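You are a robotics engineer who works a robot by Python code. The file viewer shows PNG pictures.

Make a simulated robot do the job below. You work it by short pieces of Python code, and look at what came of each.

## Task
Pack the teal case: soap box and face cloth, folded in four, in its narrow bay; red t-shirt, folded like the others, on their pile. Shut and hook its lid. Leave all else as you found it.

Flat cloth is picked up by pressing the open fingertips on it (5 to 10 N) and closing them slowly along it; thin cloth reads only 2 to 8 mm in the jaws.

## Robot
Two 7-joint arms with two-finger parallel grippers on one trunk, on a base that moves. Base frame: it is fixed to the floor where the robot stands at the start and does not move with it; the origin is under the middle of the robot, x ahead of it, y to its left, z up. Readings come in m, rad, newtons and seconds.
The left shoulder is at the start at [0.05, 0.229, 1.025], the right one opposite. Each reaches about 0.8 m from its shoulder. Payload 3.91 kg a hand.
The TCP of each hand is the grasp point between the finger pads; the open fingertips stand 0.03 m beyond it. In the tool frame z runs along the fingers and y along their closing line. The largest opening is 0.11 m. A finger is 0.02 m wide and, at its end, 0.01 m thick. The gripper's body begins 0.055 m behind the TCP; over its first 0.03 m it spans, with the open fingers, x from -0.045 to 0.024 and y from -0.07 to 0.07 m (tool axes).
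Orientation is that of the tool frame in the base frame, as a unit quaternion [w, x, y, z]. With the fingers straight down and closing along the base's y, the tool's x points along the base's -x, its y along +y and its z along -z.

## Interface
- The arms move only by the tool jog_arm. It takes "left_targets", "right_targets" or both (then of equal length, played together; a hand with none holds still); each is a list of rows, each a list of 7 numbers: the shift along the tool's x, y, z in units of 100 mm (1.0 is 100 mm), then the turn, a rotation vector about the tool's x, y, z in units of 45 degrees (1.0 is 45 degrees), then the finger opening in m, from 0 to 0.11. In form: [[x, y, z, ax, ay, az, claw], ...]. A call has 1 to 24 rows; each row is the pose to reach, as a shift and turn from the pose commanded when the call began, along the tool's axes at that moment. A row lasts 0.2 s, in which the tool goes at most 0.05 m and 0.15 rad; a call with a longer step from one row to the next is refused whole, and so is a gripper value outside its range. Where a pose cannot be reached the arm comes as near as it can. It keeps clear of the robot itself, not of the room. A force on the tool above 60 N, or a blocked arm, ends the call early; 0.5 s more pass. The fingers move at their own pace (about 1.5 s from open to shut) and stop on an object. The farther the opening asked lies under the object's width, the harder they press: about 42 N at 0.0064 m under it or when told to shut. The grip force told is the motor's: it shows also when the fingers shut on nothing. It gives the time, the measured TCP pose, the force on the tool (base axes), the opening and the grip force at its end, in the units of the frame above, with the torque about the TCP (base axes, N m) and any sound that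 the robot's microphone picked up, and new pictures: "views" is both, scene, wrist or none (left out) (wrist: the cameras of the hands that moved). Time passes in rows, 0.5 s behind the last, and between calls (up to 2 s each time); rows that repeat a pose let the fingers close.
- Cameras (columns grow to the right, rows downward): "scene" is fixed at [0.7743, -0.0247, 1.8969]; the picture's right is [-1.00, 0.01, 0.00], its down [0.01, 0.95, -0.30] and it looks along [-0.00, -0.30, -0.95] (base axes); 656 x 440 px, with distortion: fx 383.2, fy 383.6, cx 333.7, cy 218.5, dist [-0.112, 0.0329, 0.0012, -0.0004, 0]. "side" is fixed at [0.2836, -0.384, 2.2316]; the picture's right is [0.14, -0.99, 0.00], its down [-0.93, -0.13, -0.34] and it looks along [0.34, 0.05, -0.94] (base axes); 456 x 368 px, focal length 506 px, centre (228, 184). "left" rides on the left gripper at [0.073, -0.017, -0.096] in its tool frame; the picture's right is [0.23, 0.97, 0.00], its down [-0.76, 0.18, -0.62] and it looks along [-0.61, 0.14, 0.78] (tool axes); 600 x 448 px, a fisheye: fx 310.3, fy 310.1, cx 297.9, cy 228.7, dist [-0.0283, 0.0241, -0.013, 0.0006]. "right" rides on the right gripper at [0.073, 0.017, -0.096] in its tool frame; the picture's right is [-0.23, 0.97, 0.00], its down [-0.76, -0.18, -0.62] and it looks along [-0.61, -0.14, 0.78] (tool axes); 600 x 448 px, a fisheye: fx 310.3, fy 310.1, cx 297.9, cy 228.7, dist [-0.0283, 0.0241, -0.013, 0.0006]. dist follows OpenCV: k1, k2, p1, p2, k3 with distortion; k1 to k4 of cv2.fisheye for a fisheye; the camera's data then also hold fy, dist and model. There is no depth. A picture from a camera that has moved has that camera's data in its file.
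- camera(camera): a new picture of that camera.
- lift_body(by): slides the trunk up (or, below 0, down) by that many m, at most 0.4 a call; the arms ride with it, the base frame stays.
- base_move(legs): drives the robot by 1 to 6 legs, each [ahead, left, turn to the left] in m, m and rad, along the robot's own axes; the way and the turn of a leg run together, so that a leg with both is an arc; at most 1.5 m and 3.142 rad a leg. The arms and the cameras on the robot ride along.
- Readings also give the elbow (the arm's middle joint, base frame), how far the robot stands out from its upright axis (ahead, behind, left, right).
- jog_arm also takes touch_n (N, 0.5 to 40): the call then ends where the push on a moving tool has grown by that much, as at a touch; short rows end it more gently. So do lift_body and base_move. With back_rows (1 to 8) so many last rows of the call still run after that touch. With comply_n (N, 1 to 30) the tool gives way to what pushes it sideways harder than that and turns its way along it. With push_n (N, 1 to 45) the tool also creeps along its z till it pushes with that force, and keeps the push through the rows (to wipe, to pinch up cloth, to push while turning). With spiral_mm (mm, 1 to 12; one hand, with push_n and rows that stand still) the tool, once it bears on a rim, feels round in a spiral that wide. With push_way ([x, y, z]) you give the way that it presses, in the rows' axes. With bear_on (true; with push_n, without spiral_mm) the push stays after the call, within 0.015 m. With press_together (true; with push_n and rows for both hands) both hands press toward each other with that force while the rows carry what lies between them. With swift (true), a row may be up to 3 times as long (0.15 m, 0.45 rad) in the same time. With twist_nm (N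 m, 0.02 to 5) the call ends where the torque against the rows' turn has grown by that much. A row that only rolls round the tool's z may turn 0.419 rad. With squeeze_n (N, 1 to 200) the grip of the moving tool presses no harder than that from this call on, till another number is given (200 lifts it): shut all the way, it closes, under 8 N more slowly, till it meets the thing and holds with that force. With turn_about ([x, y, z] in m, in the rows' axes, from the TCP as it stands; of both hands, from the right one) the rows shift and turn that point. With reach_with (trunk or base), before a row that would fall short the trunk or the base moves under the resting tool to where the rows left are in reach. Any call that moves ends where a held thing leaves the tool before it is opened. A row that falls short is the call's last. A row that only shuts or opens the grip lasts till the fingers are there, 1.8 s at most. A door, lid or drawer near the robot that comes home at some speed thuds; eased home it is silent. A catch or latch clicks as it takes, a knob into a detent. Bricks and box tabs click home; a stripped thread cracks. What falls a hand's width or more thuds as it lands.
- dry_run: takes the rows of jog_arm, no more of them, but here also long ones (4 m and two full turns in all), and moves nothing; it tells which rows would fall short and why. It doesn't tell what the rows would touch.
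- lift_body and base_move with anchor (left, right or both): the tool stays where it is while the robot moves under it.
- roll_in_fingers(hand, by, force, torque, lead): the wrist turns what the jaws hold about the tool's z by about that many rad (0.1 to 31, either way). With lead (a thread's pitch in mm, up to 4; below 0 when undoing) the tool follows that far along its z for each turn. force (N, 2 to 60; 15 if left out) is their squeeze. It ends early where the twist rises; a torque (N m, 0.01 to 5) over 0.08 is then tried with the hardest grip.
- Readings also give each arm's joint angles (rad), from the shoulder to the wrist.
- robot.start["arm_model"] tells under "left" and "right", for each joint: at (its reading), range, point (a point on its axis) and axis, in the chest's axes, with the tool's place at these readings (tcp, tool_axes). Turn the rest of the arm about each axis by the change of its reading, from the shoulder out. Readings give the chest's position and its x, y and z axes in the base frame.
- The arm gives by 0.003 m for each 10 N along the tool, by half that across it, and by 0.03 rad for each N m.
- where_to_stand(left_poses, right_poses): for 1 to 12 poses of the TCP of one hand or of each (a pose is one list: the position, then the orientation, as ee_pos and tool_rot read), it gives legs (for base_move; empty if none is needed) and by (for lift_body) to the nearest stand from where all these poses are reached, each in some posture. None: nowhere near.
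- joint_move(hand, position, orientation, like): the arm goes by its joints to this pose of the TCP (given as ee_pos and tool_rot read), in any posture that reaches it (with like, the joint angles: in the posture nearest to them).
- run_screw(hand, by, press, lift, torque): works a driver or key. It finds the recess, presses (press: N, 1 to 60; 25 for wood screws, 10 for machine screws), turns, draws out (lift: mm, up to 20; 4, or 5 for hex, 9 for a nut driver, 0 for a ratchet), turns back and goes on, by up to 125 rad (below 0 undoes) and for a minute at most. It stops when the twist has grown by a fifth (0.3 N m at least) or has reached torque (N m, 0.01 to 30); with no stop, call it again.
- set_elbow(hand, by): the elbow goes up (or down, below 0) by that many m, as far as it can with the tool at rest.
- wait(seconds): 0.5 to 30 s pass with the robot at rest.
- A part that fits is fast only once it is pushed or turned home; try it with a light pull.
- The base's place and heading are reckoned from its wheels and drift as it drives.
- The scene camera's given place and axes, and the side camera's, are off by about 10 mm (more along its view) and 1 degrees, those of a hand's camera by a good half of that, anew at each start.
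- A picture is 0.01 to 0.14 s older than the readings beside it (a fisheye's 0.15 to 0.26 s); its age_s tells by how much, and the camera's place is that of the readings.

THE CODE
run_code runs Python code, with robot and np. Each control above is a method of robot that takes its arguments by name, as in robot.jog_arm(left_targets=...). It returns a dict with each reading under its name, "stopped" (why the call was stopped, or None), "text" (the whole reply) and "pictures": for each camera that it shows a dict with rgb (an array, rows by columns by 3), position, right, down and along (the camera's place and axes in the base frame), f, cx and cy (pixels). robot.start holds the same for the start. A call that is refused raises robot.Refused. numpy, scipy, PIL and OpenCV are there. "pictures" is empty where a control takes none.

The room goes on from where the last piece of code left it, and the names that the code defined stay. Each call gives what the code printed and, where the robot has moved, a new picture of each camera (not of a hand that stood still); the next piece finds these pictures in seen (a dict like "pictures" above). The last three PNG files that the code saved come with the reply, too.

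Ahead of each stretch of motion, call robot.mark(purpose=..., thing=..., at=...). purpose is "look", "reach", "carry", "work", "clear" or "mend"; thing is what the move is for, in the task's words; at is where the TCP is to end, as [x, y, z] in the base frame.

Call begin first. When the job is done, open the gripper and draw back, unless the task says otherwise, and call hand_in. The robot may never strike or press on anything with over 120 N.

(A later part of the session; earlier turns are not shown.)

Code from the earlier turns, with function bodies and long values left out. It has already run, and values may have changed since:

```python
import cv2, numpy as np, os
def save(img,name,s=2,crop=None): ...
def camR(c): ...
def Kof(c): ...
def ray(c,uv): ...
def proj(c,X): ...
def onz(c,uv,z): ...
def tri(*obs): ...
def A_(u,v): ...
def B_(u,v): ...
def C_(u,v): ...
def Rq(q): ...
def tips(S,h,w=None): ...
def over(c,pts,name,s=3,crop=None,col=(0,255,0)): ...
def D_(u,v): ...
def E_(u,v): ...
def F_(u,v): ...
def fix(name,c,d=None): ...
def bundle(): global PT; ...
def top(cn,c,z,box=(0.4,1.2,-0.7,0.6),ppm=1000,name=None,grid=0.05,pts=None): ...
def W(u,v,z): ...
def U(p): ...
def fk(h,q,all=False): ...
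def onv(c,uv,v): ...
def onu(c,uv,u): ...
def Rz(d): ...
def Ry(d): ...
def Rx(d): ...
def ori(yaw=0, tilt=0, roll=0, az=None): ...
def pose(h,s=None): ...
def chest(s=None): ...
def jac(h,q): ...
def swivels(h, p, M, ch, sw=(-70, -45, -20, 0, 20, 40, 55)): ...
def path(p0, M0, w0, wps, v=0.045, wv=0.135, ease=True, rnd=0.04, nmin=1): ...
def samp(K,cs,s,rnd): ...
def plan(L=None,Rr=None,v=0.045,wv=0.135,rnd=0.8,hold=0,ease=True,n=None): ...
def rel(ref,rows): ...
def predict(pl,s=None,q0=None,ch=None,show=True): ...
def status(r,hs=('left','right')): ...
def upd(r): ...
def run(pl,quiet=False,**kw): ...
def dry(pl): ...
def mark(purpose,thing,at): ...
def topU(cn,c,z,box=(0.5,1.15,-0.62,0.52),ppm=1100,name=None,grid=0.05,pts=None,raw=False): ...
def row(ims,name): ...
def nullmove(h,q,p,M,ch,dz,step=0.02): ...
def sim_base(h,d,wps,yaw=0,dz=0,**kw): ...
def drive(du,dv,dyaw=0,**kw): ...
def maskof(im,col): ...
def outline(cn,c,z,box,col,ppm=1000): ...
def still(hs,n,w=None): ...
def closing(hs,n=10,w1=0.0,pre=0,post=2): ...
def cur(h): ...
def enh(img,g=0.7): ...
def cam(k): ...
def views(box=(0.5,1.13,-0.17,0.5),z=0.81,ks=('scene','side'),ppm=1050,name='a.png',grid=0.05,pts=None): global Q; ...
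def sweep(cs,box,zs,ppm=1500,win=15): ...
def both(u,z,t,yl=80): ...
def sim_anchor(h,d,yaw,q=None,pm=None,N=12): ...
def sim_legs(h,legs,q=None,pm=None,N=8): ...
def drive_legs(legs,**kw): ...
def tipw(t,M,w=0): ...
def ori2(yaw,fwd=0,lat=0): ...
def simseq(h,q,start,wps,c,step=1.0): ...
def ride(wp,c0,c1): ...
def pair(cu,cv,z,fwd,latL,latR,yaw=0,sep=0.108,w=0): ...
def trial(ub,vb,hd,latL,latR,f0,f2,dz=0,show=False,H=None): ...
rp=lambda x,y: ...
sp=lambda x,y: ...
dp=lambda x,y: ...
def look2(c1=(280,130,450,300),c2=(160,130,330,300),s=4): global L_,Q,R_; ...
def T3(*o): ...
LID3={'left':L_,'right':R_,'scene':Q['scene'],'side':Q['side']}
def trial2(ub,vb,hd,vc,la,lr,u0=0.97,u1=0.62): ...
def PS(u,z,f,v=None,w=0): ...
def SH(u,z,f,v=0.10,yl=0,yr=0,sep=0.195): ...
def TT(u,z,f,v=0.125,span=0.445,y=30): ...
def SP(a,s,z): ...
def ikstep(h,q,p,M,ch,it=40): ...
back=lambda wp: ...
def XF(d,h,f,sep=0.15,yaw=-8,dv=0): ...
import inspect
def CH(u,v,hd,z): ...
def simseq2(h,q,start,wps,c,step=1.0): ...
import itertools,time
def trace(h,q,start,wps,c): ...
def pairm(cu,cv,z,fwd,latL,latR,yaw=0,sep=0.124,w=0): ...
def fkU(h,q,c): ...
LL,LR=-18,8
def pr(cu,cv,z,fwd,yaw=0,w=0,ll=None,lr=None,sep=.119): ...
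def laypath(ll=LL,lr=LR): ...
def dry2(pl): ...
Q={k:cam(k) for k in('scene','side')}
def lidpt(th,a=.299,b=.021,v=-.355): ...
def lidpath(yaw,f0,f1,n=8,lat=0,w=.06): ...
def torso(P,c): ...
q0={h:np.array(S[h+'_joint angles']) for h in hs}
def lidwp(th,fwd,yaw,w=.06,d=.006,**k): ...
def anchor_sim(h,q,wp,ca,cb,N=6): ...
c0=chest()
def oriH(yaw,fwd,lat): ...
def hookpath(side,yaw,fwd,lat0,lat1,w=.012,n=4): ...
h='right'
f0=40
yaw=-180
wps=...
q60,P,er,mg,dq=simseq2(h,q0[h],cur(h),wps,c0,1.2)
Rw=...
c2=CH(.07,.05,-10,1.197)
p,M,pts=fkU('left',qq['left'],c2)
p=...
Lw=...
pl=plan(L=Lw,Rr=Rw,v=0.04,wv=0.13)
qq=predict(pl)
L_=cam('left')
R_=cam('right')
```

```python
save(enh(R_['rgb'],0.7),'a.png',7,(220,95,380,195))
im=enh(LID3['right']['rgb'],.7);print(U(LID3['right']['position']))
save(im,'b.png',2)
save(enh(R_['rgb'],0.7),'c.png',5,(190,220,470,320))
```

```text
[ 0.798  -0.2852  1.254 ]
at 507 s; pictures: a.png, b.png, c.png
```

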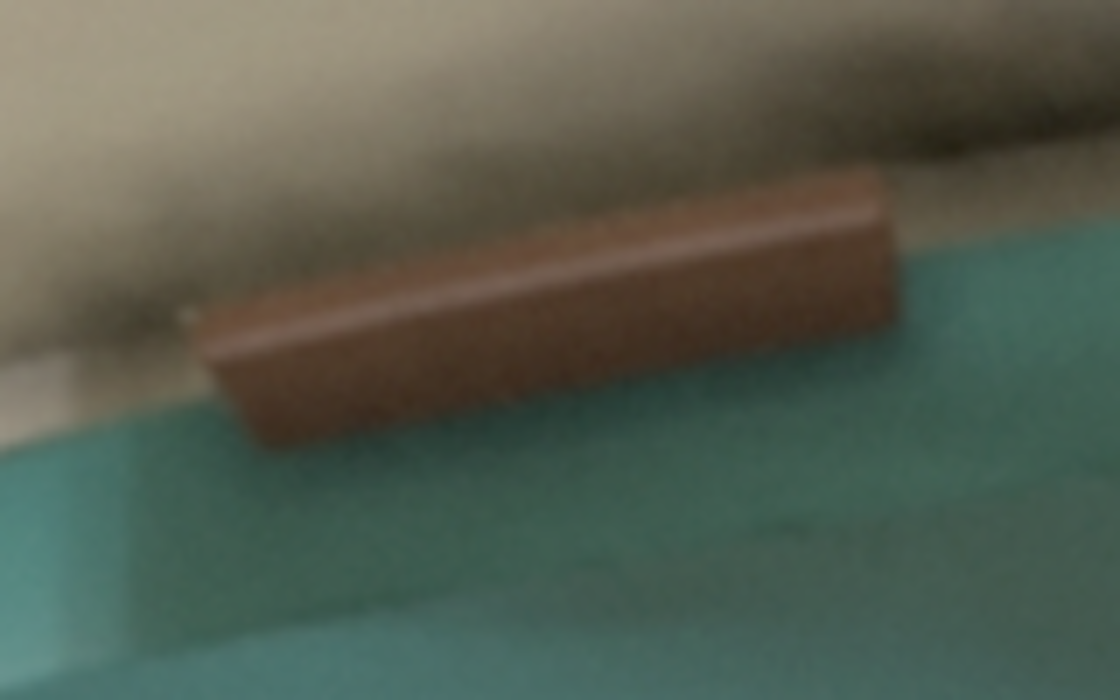

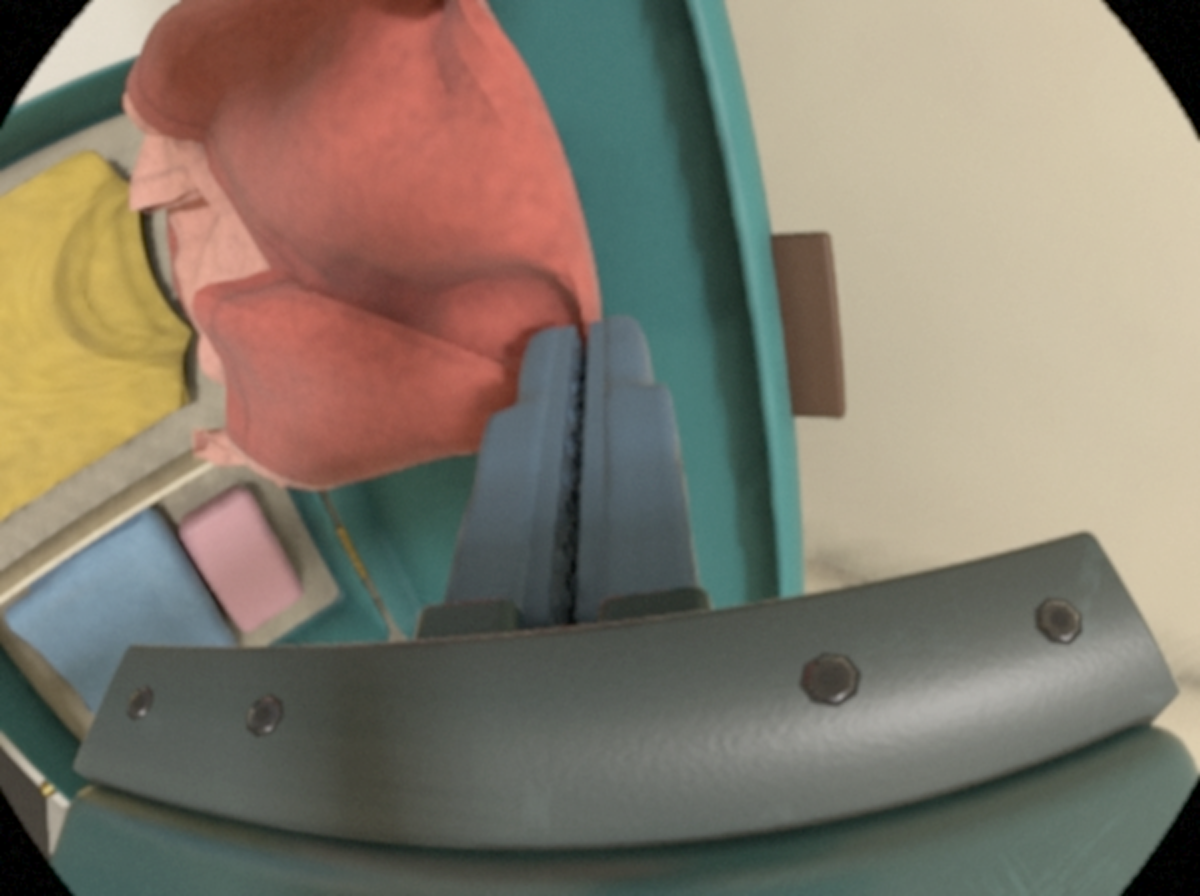

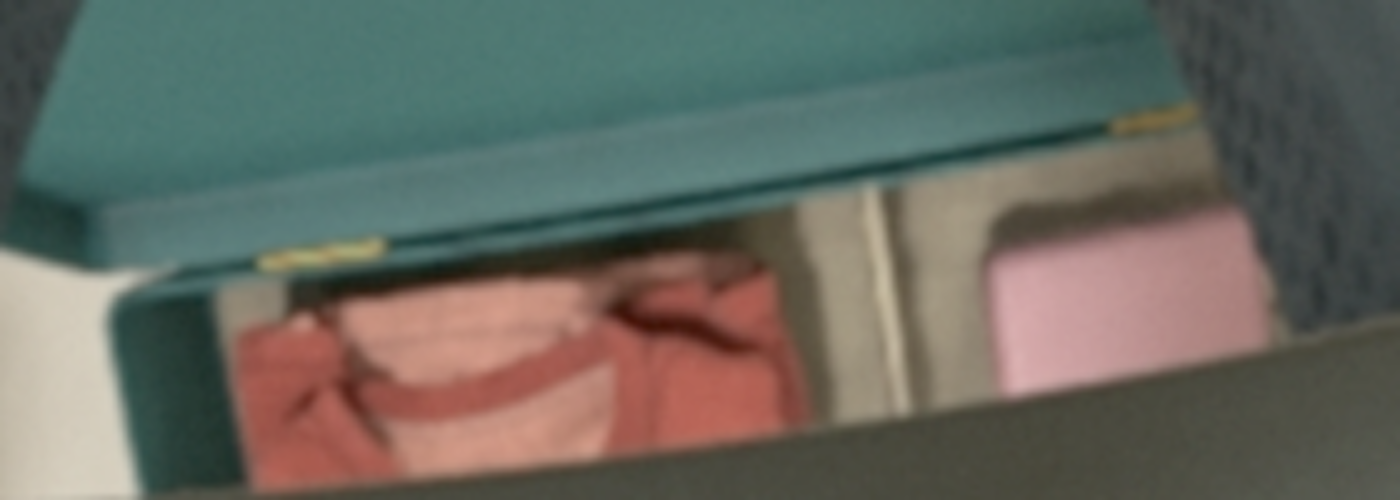

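```python
C={'L':fix('left',L_),'R':fix('right',R_),'R3':fix('right',LID3['right']),'S':fix('scene',Q['scene']),'D':fix('side',Q['side'])}
print('top far L',T3(('R',(247.1,140.7)),('R3',(415,116.5))),'side',T3(('R',(247.1,140.7)),('D',(284.4,94.1))))
print('top far R',T3(('R',(345.4,119)),('R3',(422.7,208))),'side',T3(('R',(345.4,119)),('D',(308.1,99.2))))
# depth from the tab's own width
for z in(1.165,1.17,1.175,1.18):
    a=U(onz(C['R'],(247.1,140.7),z)[0]);b=U(onz(C['R'],(345.4,119),z)[0]);print(z,a.round(4),b.round(4),round(np.linalg.norm(a-b),4))
for z in(1.145,1.15,1.155,1.16):
    a=U(onz(C['R'],(257.9,159.3),z)[0]);b=U(onz(C['R'],(348.6,141),z)[0]);print('base',z,a.round(4),b.round(4),round(np.linalg.norm(a-b),4),'rim',U(onz(C['R'],(300,178),z)[0]).round(4),'pegs',U(onz(C['R'],(130,200),z)[0]).round(3),U(onz(C['R'],(496,129),z)[0]).round(3))
for z in(.878,.882): print('hinge',z,[U(onz(C['R'],p,z)[0]).round(3) for p in((242,273),(267,269.5),(412,245.6))])
print('hinge R barrel',T3(('R',(412,245.6)),('R3',(170,264))))
save(enh(L_['rgb'],0.7),'a.png',6,(290,130,400,260))
```

```text
top far L (array([ 0.971, -0.325,  1.165]), array([0., 0.])) side (array([ 0.965, -0.33 ,  1.177]), array([0.002, 0.002]))
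top far R (array([ 0.972, -0.384,  1.166]), array([0., 0.])) side (array([ 0.977, -0.387,  1.154]), array([0.003, 0.003]))
1.165 [ 0.9715 -0.3246  1.165 ] [ 0.9724 -0.3837  1.165 ] 0.0592
1.17 [ 0.9697 -0.3259  1.17  ] [ 0.9706 -0.3833  1.17  ] 0.0574
1.175 [ 0.9678 -0.3272  1.175 ] [ 0.9687 -0.3829  1.175 ] 0.0557
1.18 [ 0.966  -0.3286  1.18  ] [ 0.9669 -0.3825  1.18  ] 0.054
base 1.145 [ 0.9643 -0.3247  1.145 ] [ 0.9646 -0.3843  1.145 ] 0.0595 rim [ 0.9465 -0.3497  1.145 ] pegs [ 0.959 -0.219  1.145] [ 0.96  -0.49   1.145]
base 1.15 [ 0.9629 -0.3259  1.15  ] [ 0.9632 -0.3839  1.15  ] 0.058 rim [ 0.9456 -0.3502  1.15  ] pegs [ 0.958 -0.223  1.15 ] [ 0.959 -0.487  1.15 ]
base 1.155 [ 0.9614 -0.3271  1.155 ] [ 0.9617 -0.3835  1.155 ] 0.0564 rim [ 0.9446 -0.3508  1.155 ] pegs [ 0.956 -0.227  1.155] [ 0.957 -0.484  1.155]
base 1.16 [ 0.96   -0.3283  1.16  ] [ 0.9603 -0.3831  1.16  ] 0.0549 rim [ 0.9436 -0.3513  1.16  ] pegs [ 0.955 -0.231  1.16 ] [ 0.956 -0.481  1.16 ]
hinge 0.878 [array([ 0.87 , -0.207,  0.878]), array([ 0.87 , -0.248,  0.878]), array([ 0.87 , -0.47 ,  0.878])]
hinge 0.882 [array([ 0.871, -0.208,  0.882]), array([ 0.871, -0.249,  0.882]), array([ 0.871, -0.469,  0.882])]
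hinge R barrel (array([ 0.872, -0.468,  0.885]), array([0.001, 0.001]))
at 507 s; pictures: a.png
```

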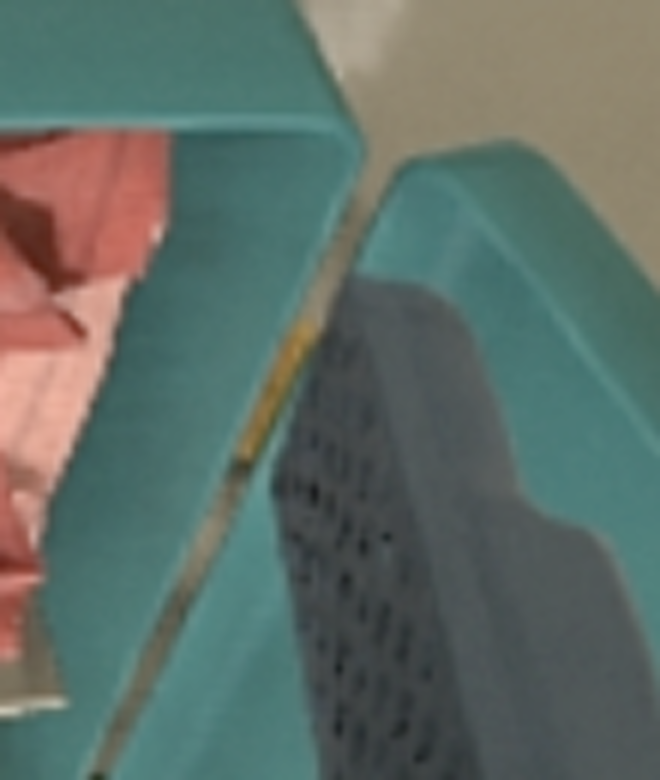

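```python
HU,HZ=.871,.880;TH0=105.4
def lidpt(th,a=.297,b=.020,v=-.354):
    t=np.radians(th);return np.array([HU-a*np.cos(t)+b*np.sin(t),v,HZ+a*np.sin(t)+b*np.cos(t)])
def lidwp(th,fwd=40,yaw=-180,w=.05,d=.007,**k):
    M=ori2(yaw,fwd,0);return tipw(lidpt(th,**k)+d*M[:,2],M,w)
g=lidwp(TH0,w=.072)
mark('reach','lid of the teal case',tuple(g[0]))
pl=plan(Rr=[g],v=0.015)
for i,(p,M,w) in enumerate(pl['right']): pl['right'][i]=(p,M,max(w,.076))
r=run(pl)
R_=cam('right');save(enh(R_['rgb'],0.7),'a.png',4,(150,80,450,280))
c=fix('right',R_)
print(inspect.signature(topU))
```

```text
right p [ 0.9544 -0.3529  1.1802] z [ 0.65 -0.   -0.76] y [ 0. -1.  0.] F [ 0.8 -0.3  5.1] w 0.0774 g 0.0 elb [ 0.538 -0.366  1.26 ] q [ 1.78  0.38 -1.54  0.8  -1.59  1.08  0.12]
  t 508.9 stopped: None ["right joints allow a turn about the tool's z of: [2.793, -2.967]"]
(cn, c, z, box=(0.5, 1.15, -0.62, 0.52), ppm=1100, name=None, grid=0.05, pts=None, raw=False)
at 509 s; pictures: scene, right, side, a.png
```

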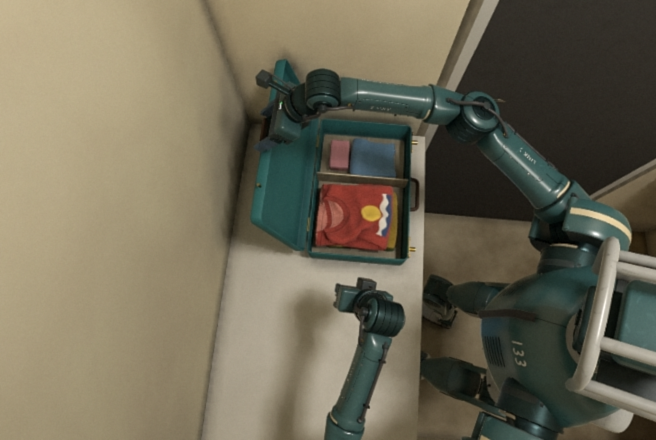

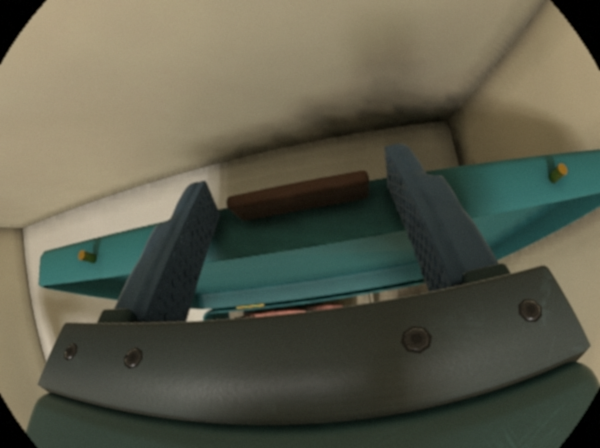

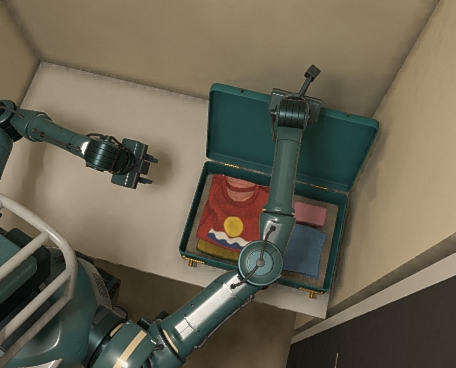

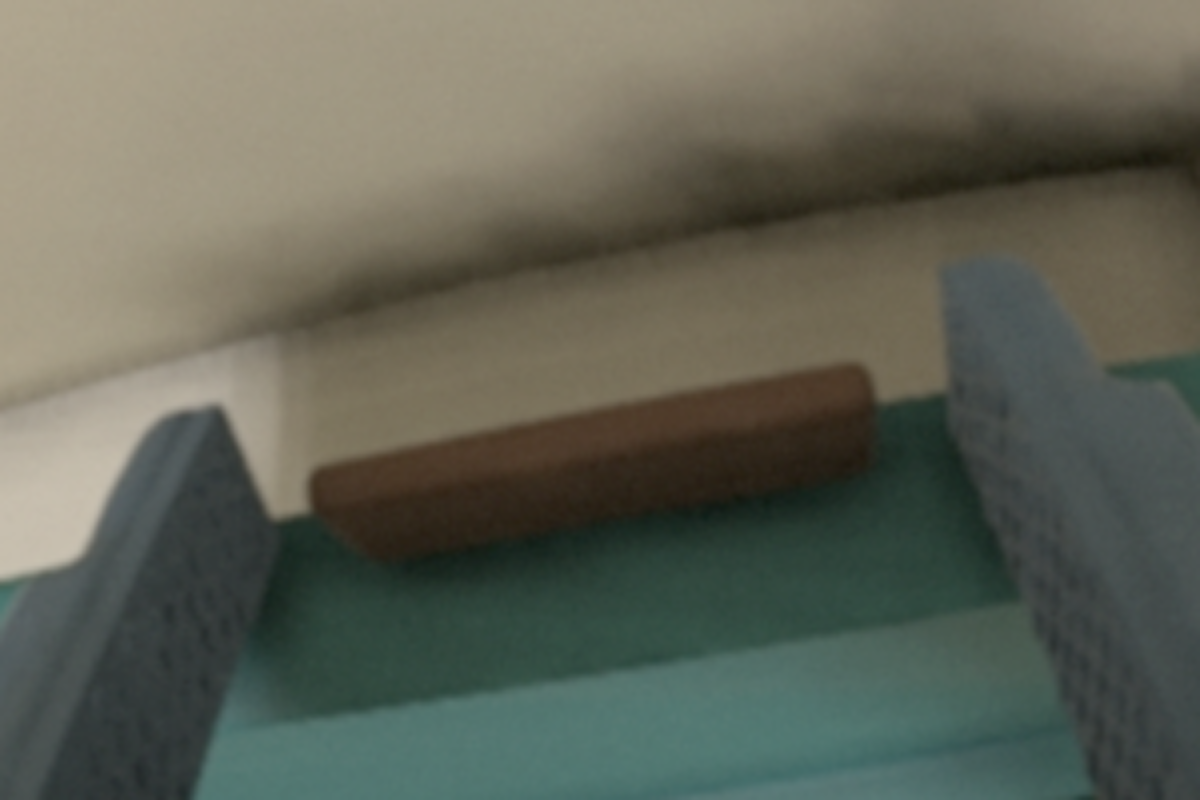

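```python
C['R2']=fix('right',R_)
pxs={'topfarL':((247.1,140.7),(150+312/4,80+468/4)),'topfarR':((345.4,119),(150+868/4,80+362/4)),'baseL':((257.9,159.3),(150+378/4,80+564/4)),'baseR':((348.6,141),(150+873/4,80+468/4)),
 'pegL top':((124,194.5),(82.5,256)),'pegR top':((500.5,119.5),(563,169))}
p,M=pose('right')
for k,(a,b) in pxs.items():
    X,e=T3(('R',a),('R2',b));print(k,X,e,'tool',(M.T@(X-p)).round(4))
# finger corners on their inner faces
def toolray(c,px):
    return M.T@(U(c['position'])-p),M.T@U(ray(c,px))[0]
for nm,px,y in(('L tip top',(150+218/4,80+405/4),-.0387),('L tip low',(150+275/4,80+525/4),-.0387),('R tip top',(150+942/4,80+268/4),.0387),('R tip low',(150+947/4,80+420/4),.0387)):
    o,d=toolray(C['R2'],px);t=(y-o[1])/d[1];t2=(.03-o[2])/d[2];print(nm,'on y plane',(o+t*d).round(4),'on z=.03',(o+t2*d).round(4))
```

```text
topfarL [ 0.973 -0.323  1.16 ] [0. 0.] tool [ 0.0011 -0.0299  0.0274]
topfarR [ 0.974 -0.384  1.161] [0. 0.] tool [0.0023 0.0311 0.0274]
baseL [ 0.963 -0.326  1.151] [0. 0.] tool [-0.0123 -0.0269  0.0277]
baseR [ 0.965 -0.384  1.145] [0. 0.] tool [-0.0149  0.031   0.0337]
pegL top [ 0.96  -0.226  1.16 ] [0. 0.] tool [-0.0084 -0.1269  0.0188]
pegR top [ 0.962 -0.487  1.16 ] [0. 0.] tool [-0.0078  0.1341  0.0205]
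L tip top on y plane [ 0.0109 -0.0387  0.0297] on z=.03 [ 0.0108 -0.0388  0.03  ]
L tip low on y plane [-0.0065 -0.0387  0.0308] on z=.03 [-0.006  -0.0383  0.03  ]
R tip top on y plane [0.0121 0.0387 0.0258] on z=.03 [0.0101 0.0396 0.03  ]
R tip low on y plane [-0.0082  0.0387  0.0297] on z=.03 [-0.0083  0.0388  0.03  ]
at 509 s; pictures: none, as the robot has not moved
```

```python
AP=.2995
g=lidwp(TH0,a=AP,v=-.3535)
mark('reach','lid of the teal case',tuple(g[0]))
pl={'right':[(g[0],g[1],w) for w in(.070,.064,.058,.052,.05)]}
r=run(pl,squeeze_n=16)
print(r['text'][-400:])
R_=cam('right');save(enh(R_['rgb'],0.7),'a.png',4,(150,80,450,280))
```

```text
right p [ 0.9548 -0.3534  1.1801] z [ 0.64 -0.   -0.77] y [ 0. -1.  0.] F [ 0.6 -2.9  1.3] w 0.0601 g 16.3 elb [ 0.54  -0.363  1.261] q [ 1.78  0.37 -1.54  0.78 -1.58  1.09  0.11]
  t 510.5 stopped: None ["right joints allow a turn about the tool's z of: [2.793, -2.967]"]
7, -1.539, 0.777, -1.581, 1.094, 0.108]
right_elbow: [0.5001, -0.4171, 1.2609]
right joints allow a turn about the tool's z of: [2.793, -2.967]
trunk travel left (down, up): [-0.417, 0.086]
robot x, y, heading: [0.3202, 0.0192, -0.418]
stands out: [0.77, 0.3, 0.44, 0.38]
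chest position: [0.3208, 0.0154, 1.1976]
chest axes: [[0.9127, -0.4087, -0.0002], [0.4087, 0.9127, 0.0003], [0.0, -0.0004, 1.0]]
at 511 s; pictures: scene, right, side, a.png
```

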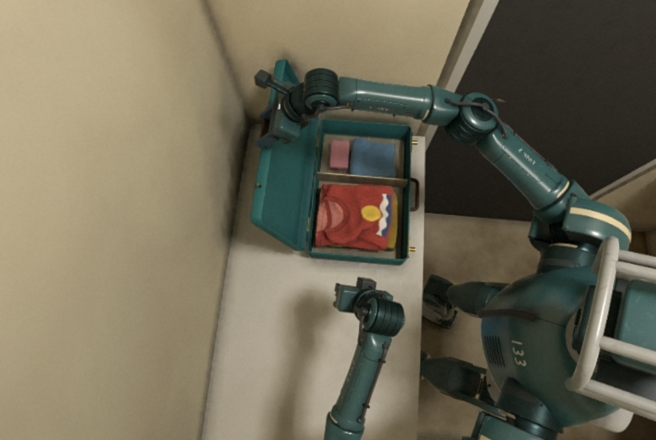

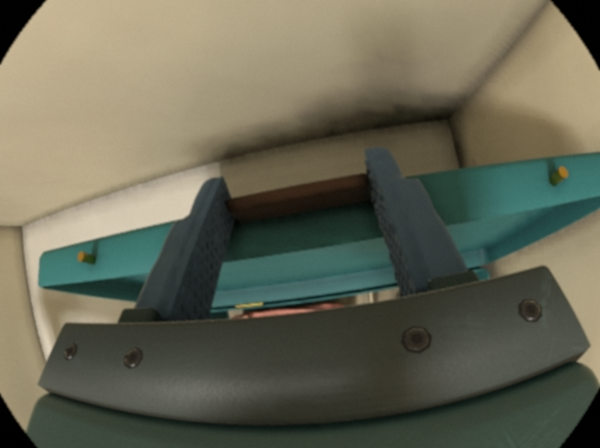

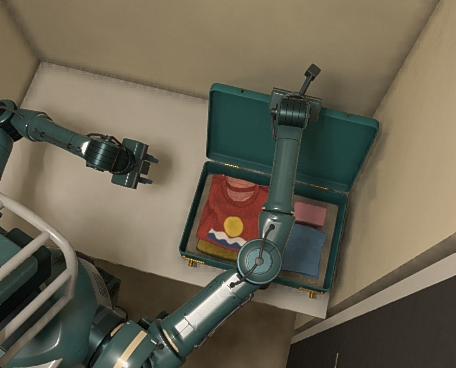

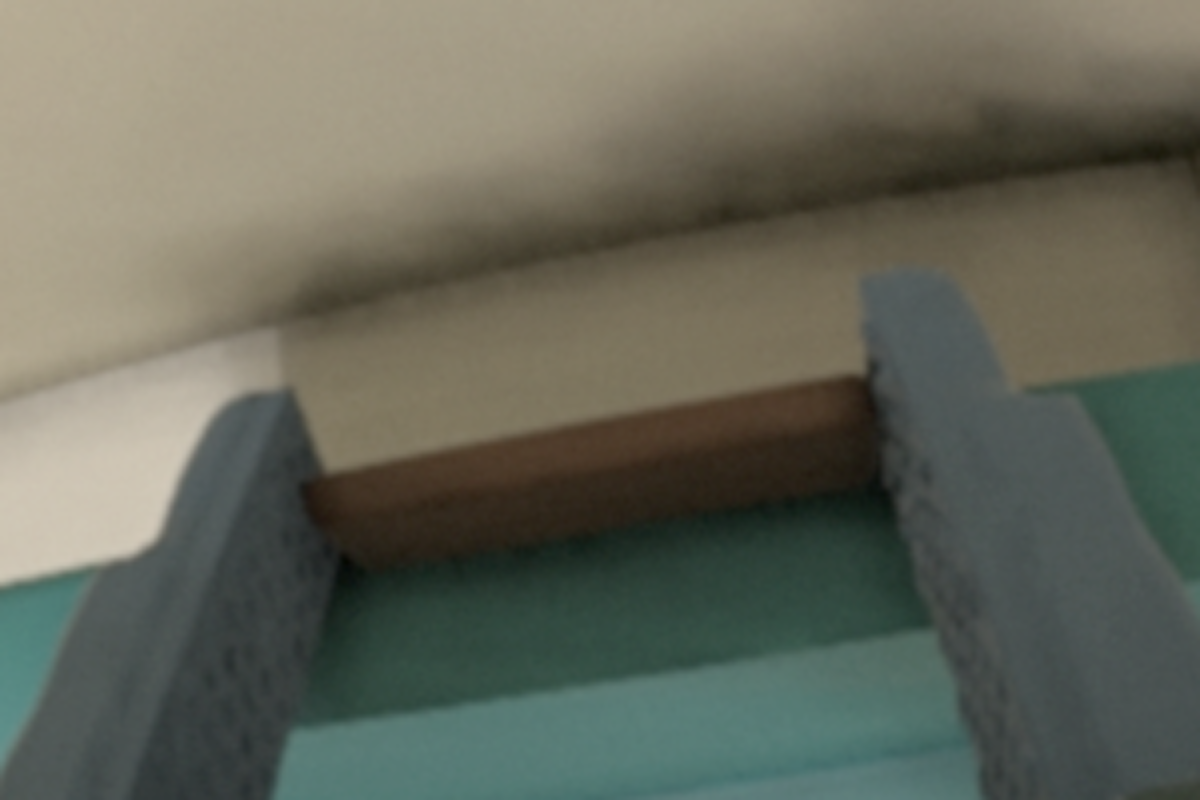

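```python
def aof(th): return AP-.003*np.sin(np.pi*np.clip(th/TH0,0,1))**.8
def arc(th0,th1,n,f0=40,f1=40,slow0=True,slow1=True,v=-.354):
    st=np.ones(n)
    if slow0: st[0]=.35;st[1]=.7
    if slow1: st[-1]=.35;st[-2]=.7
    fr=np.cumsum(st)/st.sum()
    return [lidwp(th0+(th1-th0)*f,fwd=f0+(f1-f0)*f,a=aof(th0+(th1-th0)*f),v=v) for f in fr]
pl={'right':arc(TH0,60,13)}
predict(pl)
if dry2(pl):
    mark('work','lid of the teal case',tuple(pl['right'][-1][0]))
    r=run(pl)
    print([l for l in r['text'].split('\n') if 'sound' in l or 'heard' in l])
R_=cam('right');save(enh(R_['rgb'],0.7),'a.png',4,(150,80,450,280))
```

```text
right pred n=13 err 0.0001 elbow v[-0.488 -0.372] zmin 1.24 end [ 0.342 -0.488  1.244] q [ 1.89  1.14 -1.58  1.97 -1.7   1.18  0.58] margin [1.07 0.8  0.99 0.54 1.16 0.82 2.43]
dry: every row is in reach
  right p [ 0.7242 -0.3552  1.1627] z [ 0.65 -0.   -0.76] y [ 0.   -1.    0.01] F [-0.1 -4.9  1.1] w 0.0598 g 16.3 elb [ 0.341 -0.488  1.242] q [ 1.88  1.14 -1.57  1.98 -1.71  1.18  0.57]
  t 513.4 stopped: None ["right joints allow a turn about the tool's z of: [2.443, -3.491]"]
[]
at 513 s; pictures: scene, right, side, a.png
```

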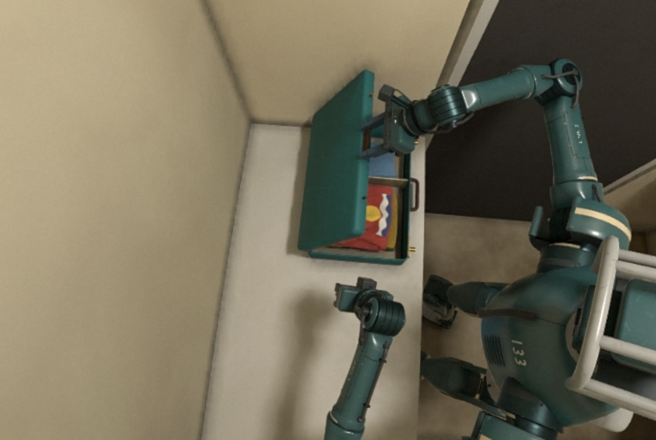

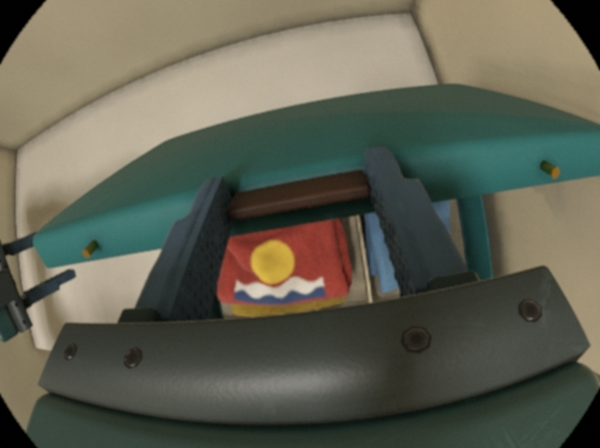

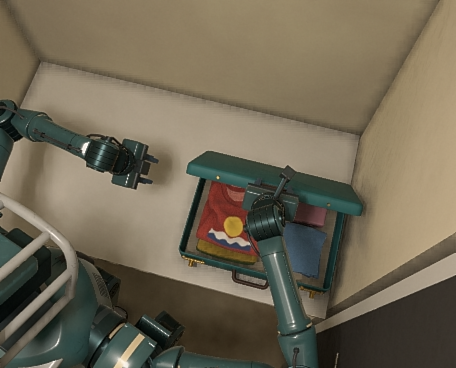

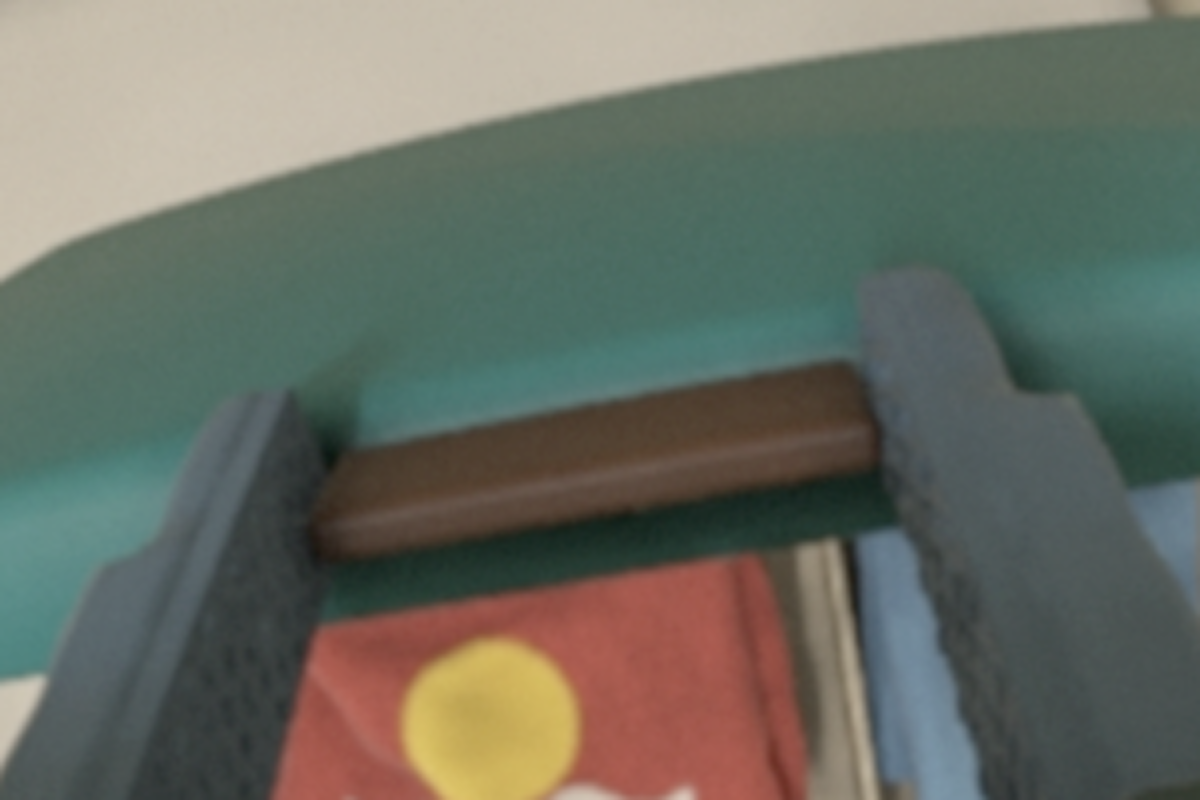

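```python
c=fix('right',R_);p,M=pose('right')
for nm,px,y in(('end top L',(150+318/4,80+527/4),-.03),('end top R',(150+878/4,80+420/4),.03),('end bot L',(150+325/4,80+562/4),-.03),('end bot R',(150+874/4,80+470/4),.03),('base top L',(150+345/4,80+455/4),-.03),('base top R',(150+848/4,80+360/4),.03)):
    o,d=toolray(c,px);t=(y-o[1])/d[1];print(nm,(o+t*d).round(4))
for f1 in(40,30,20,10):
    pl={'right':arc(60,0,16,40,f1)};print(f1);predict(pl);dry2(pl)
```

```text
end top L [-0.0023 -0.03    0.0219]
end top R [-0.0019  0.03    0.0221]
end bot L [-0.0056 -0.03    0.0199]
end bot R [-0.0134  0.03    0.0302]
base top L [-0.0031 -0.03    0.0377]
base top R [-0.0063  0.03    0.0434]
40
right pred n=16 err 0.0000 elbow v[-0.495 -0.474] zmin 1.19 end [ 0.191 -0.479  1.189] q [ 1.46  1.64 -2.07  2.4  -2.63  0.63  0.93] margin [1.09 0.88 0.5  0.04 0.23 0.83 2.08]
dry: every row is in reach
30
right pred n=16 err 0.0001 elbow v[-0.495 -0.483] zmin 1.19 end [ 0.215 -0.486  1.188] q [ 1.48  1.56 -1.96  2.37 -2.3   0.82  0.74] margin [1.09 0.96 0.6  0.08 0.56 0.82 2.26]
dry: every row is in reach
20
right pred n=16 err 0.0002 elbow v[-0.495 -0.490] zmin 1.19 end [ 0.247 -0.492  1.188] q [ 1.52  1.46 -1.91  2.31 -2.06  1.    0.66] margin [1.09 1.05 0.66 0.14 0.8  0.79 2.34]
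dry: every row is in reach
10
right pred n=16 err 0.0001 elbow v[-0.496 -0.490] zmin 1.19 end [ 0.282 -0.496  1.19 ] q [ 1.55  1.35 -1.88  2.22 -1.88  1.17  0.61] margin [1.09 1.14 0.68 0.21 0.98 0.73 2.39]
dry: every row is in reach
at 513 s; pictures: scene, side
```

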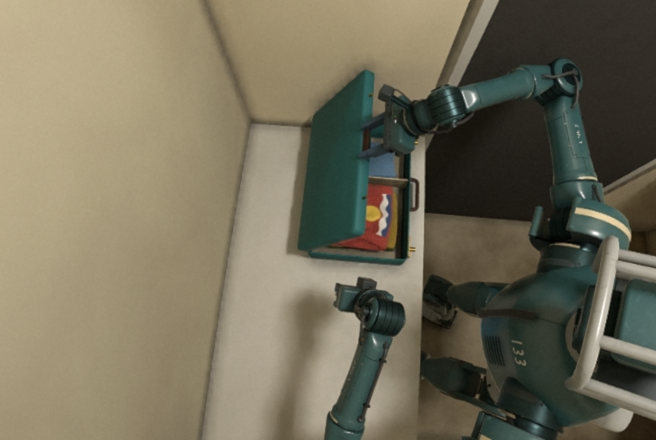

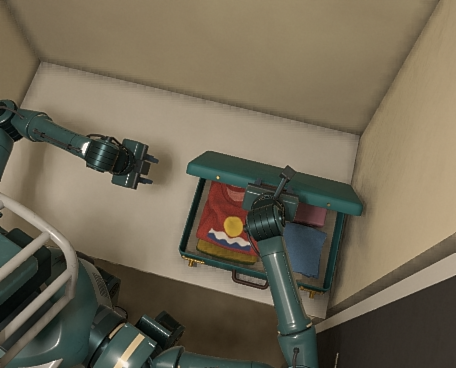

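```python
Q={k:cam(k) for k in('scene','side')}
save(enh(Q['scene']['rgb'],0.55),'a.png',4,(430,0,656,230))
c=fix('scene',Q['scene']);print(onv(c,(490,100),-.585).round(3))
for P in[(.34,-.585,1.24),(.2,-.585,1.19),(.1,-.585,1.0)]:
    X=W(*P);d=camR(c).T@(X-c['position']);print(P,cv2.projectPoints(d[None].astype(float),np.zeros(3),np.zeros(3),np.array([[383.2,0,333.7],[0,383.6,218.5],[0,0,1]]),np.array([-0.112,0.0329,0.0012,-0.0004,0]))[0].ravel().round())
```

```text
[[ 0.398 -0.585  1.023]]
(0.34, -0.585, 1.24) [550.  48.]
(0.2, -0.585, 1.19) [595.  69.]
(0.1, -0.585, 1.0) [587. 115.]
at 513 s; pictures: a.png
```

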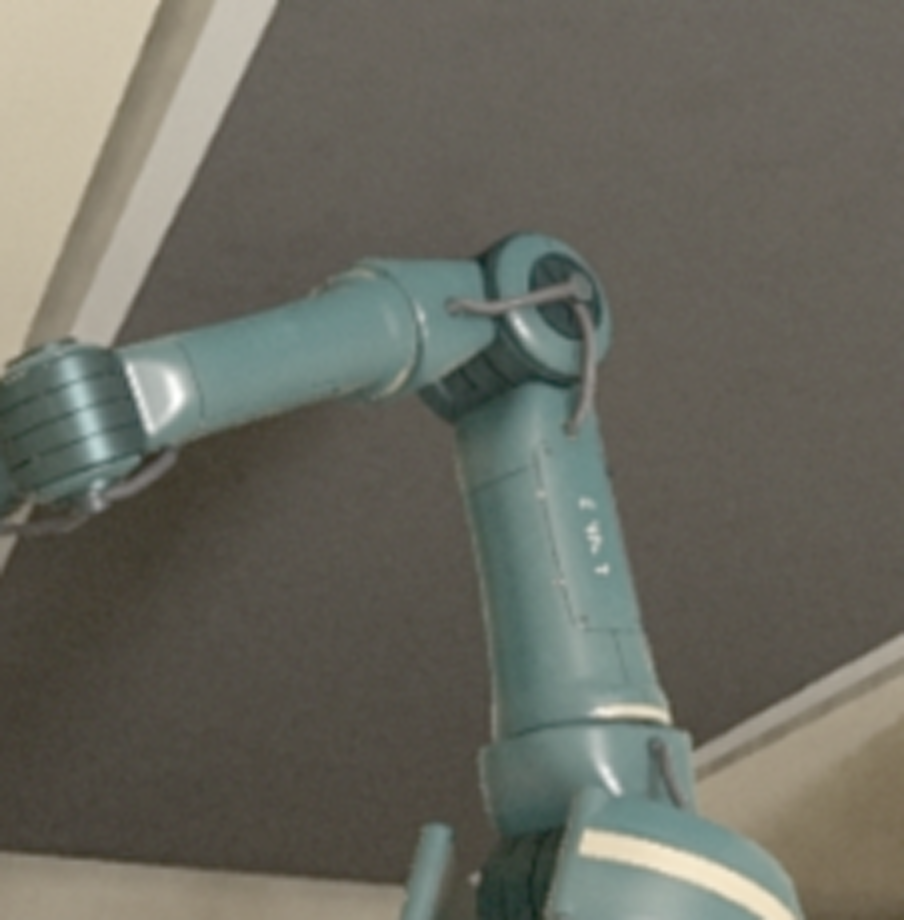

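```python
ths=np.r_[59,56.5,52.5,48,43.5,39,34.5,30,25.5,21,17,13,9.5,6.5,4.2,2.6,1.5]
pl={'right':[lidwp(t,fwd=40-7*(60-t)/60,a=aof(t)) for t in ths]}
predict(pl)
if dry2(pl):
    mark('work','lid of the teal case',tuple(pl['right'][-1][0]))
    r=run(pl)
    print([l for l in r['text'].split('\n') if 'sound' in l or 'heard' in l or 'moment' in l])
R_=cam('right');save(enh(R_['rgb'],0.7),'a.png',2)
```

```text
right pred n=17 err 0.0002 elbow v[-0.495 -0.480] zmin 1.19 end [ 0.204 -0.483  1.189] q [ 1.48  1.6  -1.97  2.4  -2.35  0.78  0.76] margin [1.09 0.93 0.6  0.07 0.51 0.82 2.24]
dry: every row is in reach
  right p [ 0.5614 -0.3529  0.9326] z [ 0.56 -0.   -0.83] y [ 0.01 -1.    0.01] F [ 4.3 -2.1 14.2] w 0.0598 g 15.8 elb [ 0.203 -0.482  1.191] q [ 1.39  1.61 -1.87  2.4  -2.37  0.76  0.77]
  t 517.1 stopped: None ["right joints allow a turn about the tool's z of: [2.269, -3.665]", 'heard: thud']
['left_moment: [0.02, -0.02, 0.01]', 'right_moment: [0.02, -0.27, 0.42]', 'heard: thud']
at 517 s; pictures: scene, right, side, a.png
```

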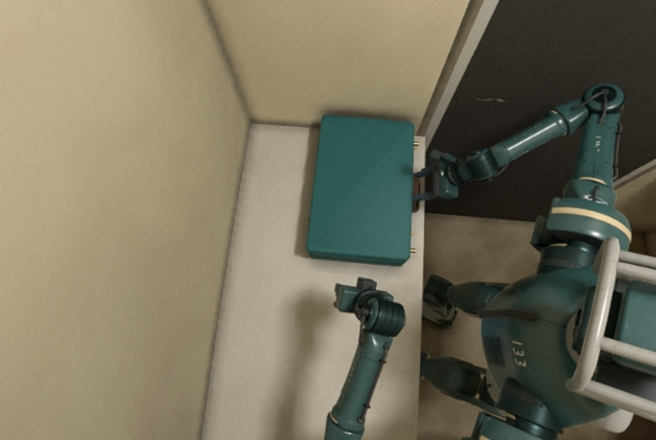

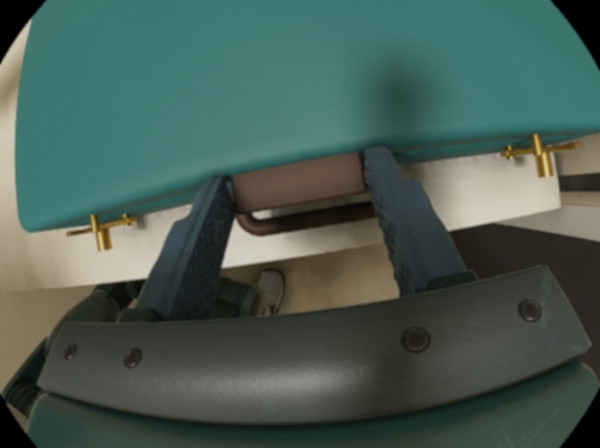

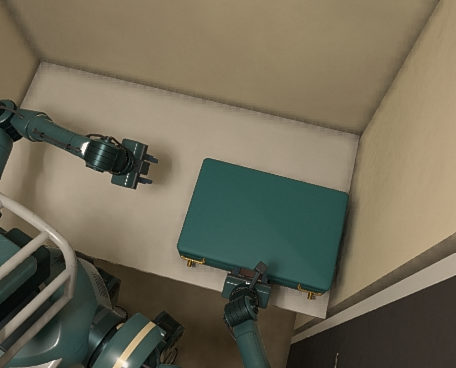

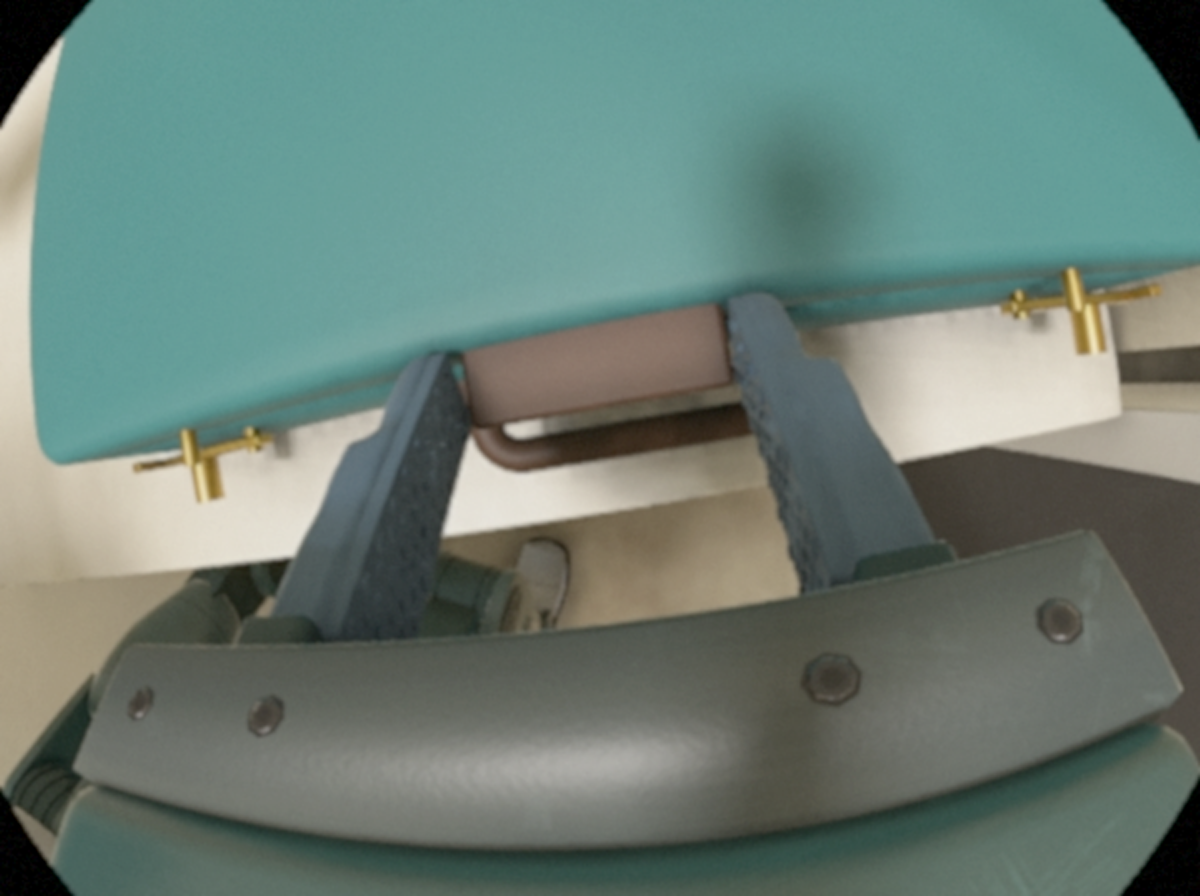

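```python
L_=cam('left');HK0=R_
save(enh(L_['rgb'],0.7),'a.png',4,(60,70,380,230))
row([cv2.resize(enh(R_['rgb'],0.8)[195:265,55:155],None,fx=8,fy=8,interpolation=cv2.INTER_CUBIC),cv2.resize(enh(R_['rgb'],0.8)[120:190,490:590],None,fx=8,fy=8,interpolation=cv2.INTER_CUBIC)],'b.png')
views(box=(0.52,0.95,-0.6,-0.1),z=0.88,ks=('scene','side'),ppm=1500,name='c.png')
```

```text
at 517 s; pictures: a.png, b.png, c.png
```

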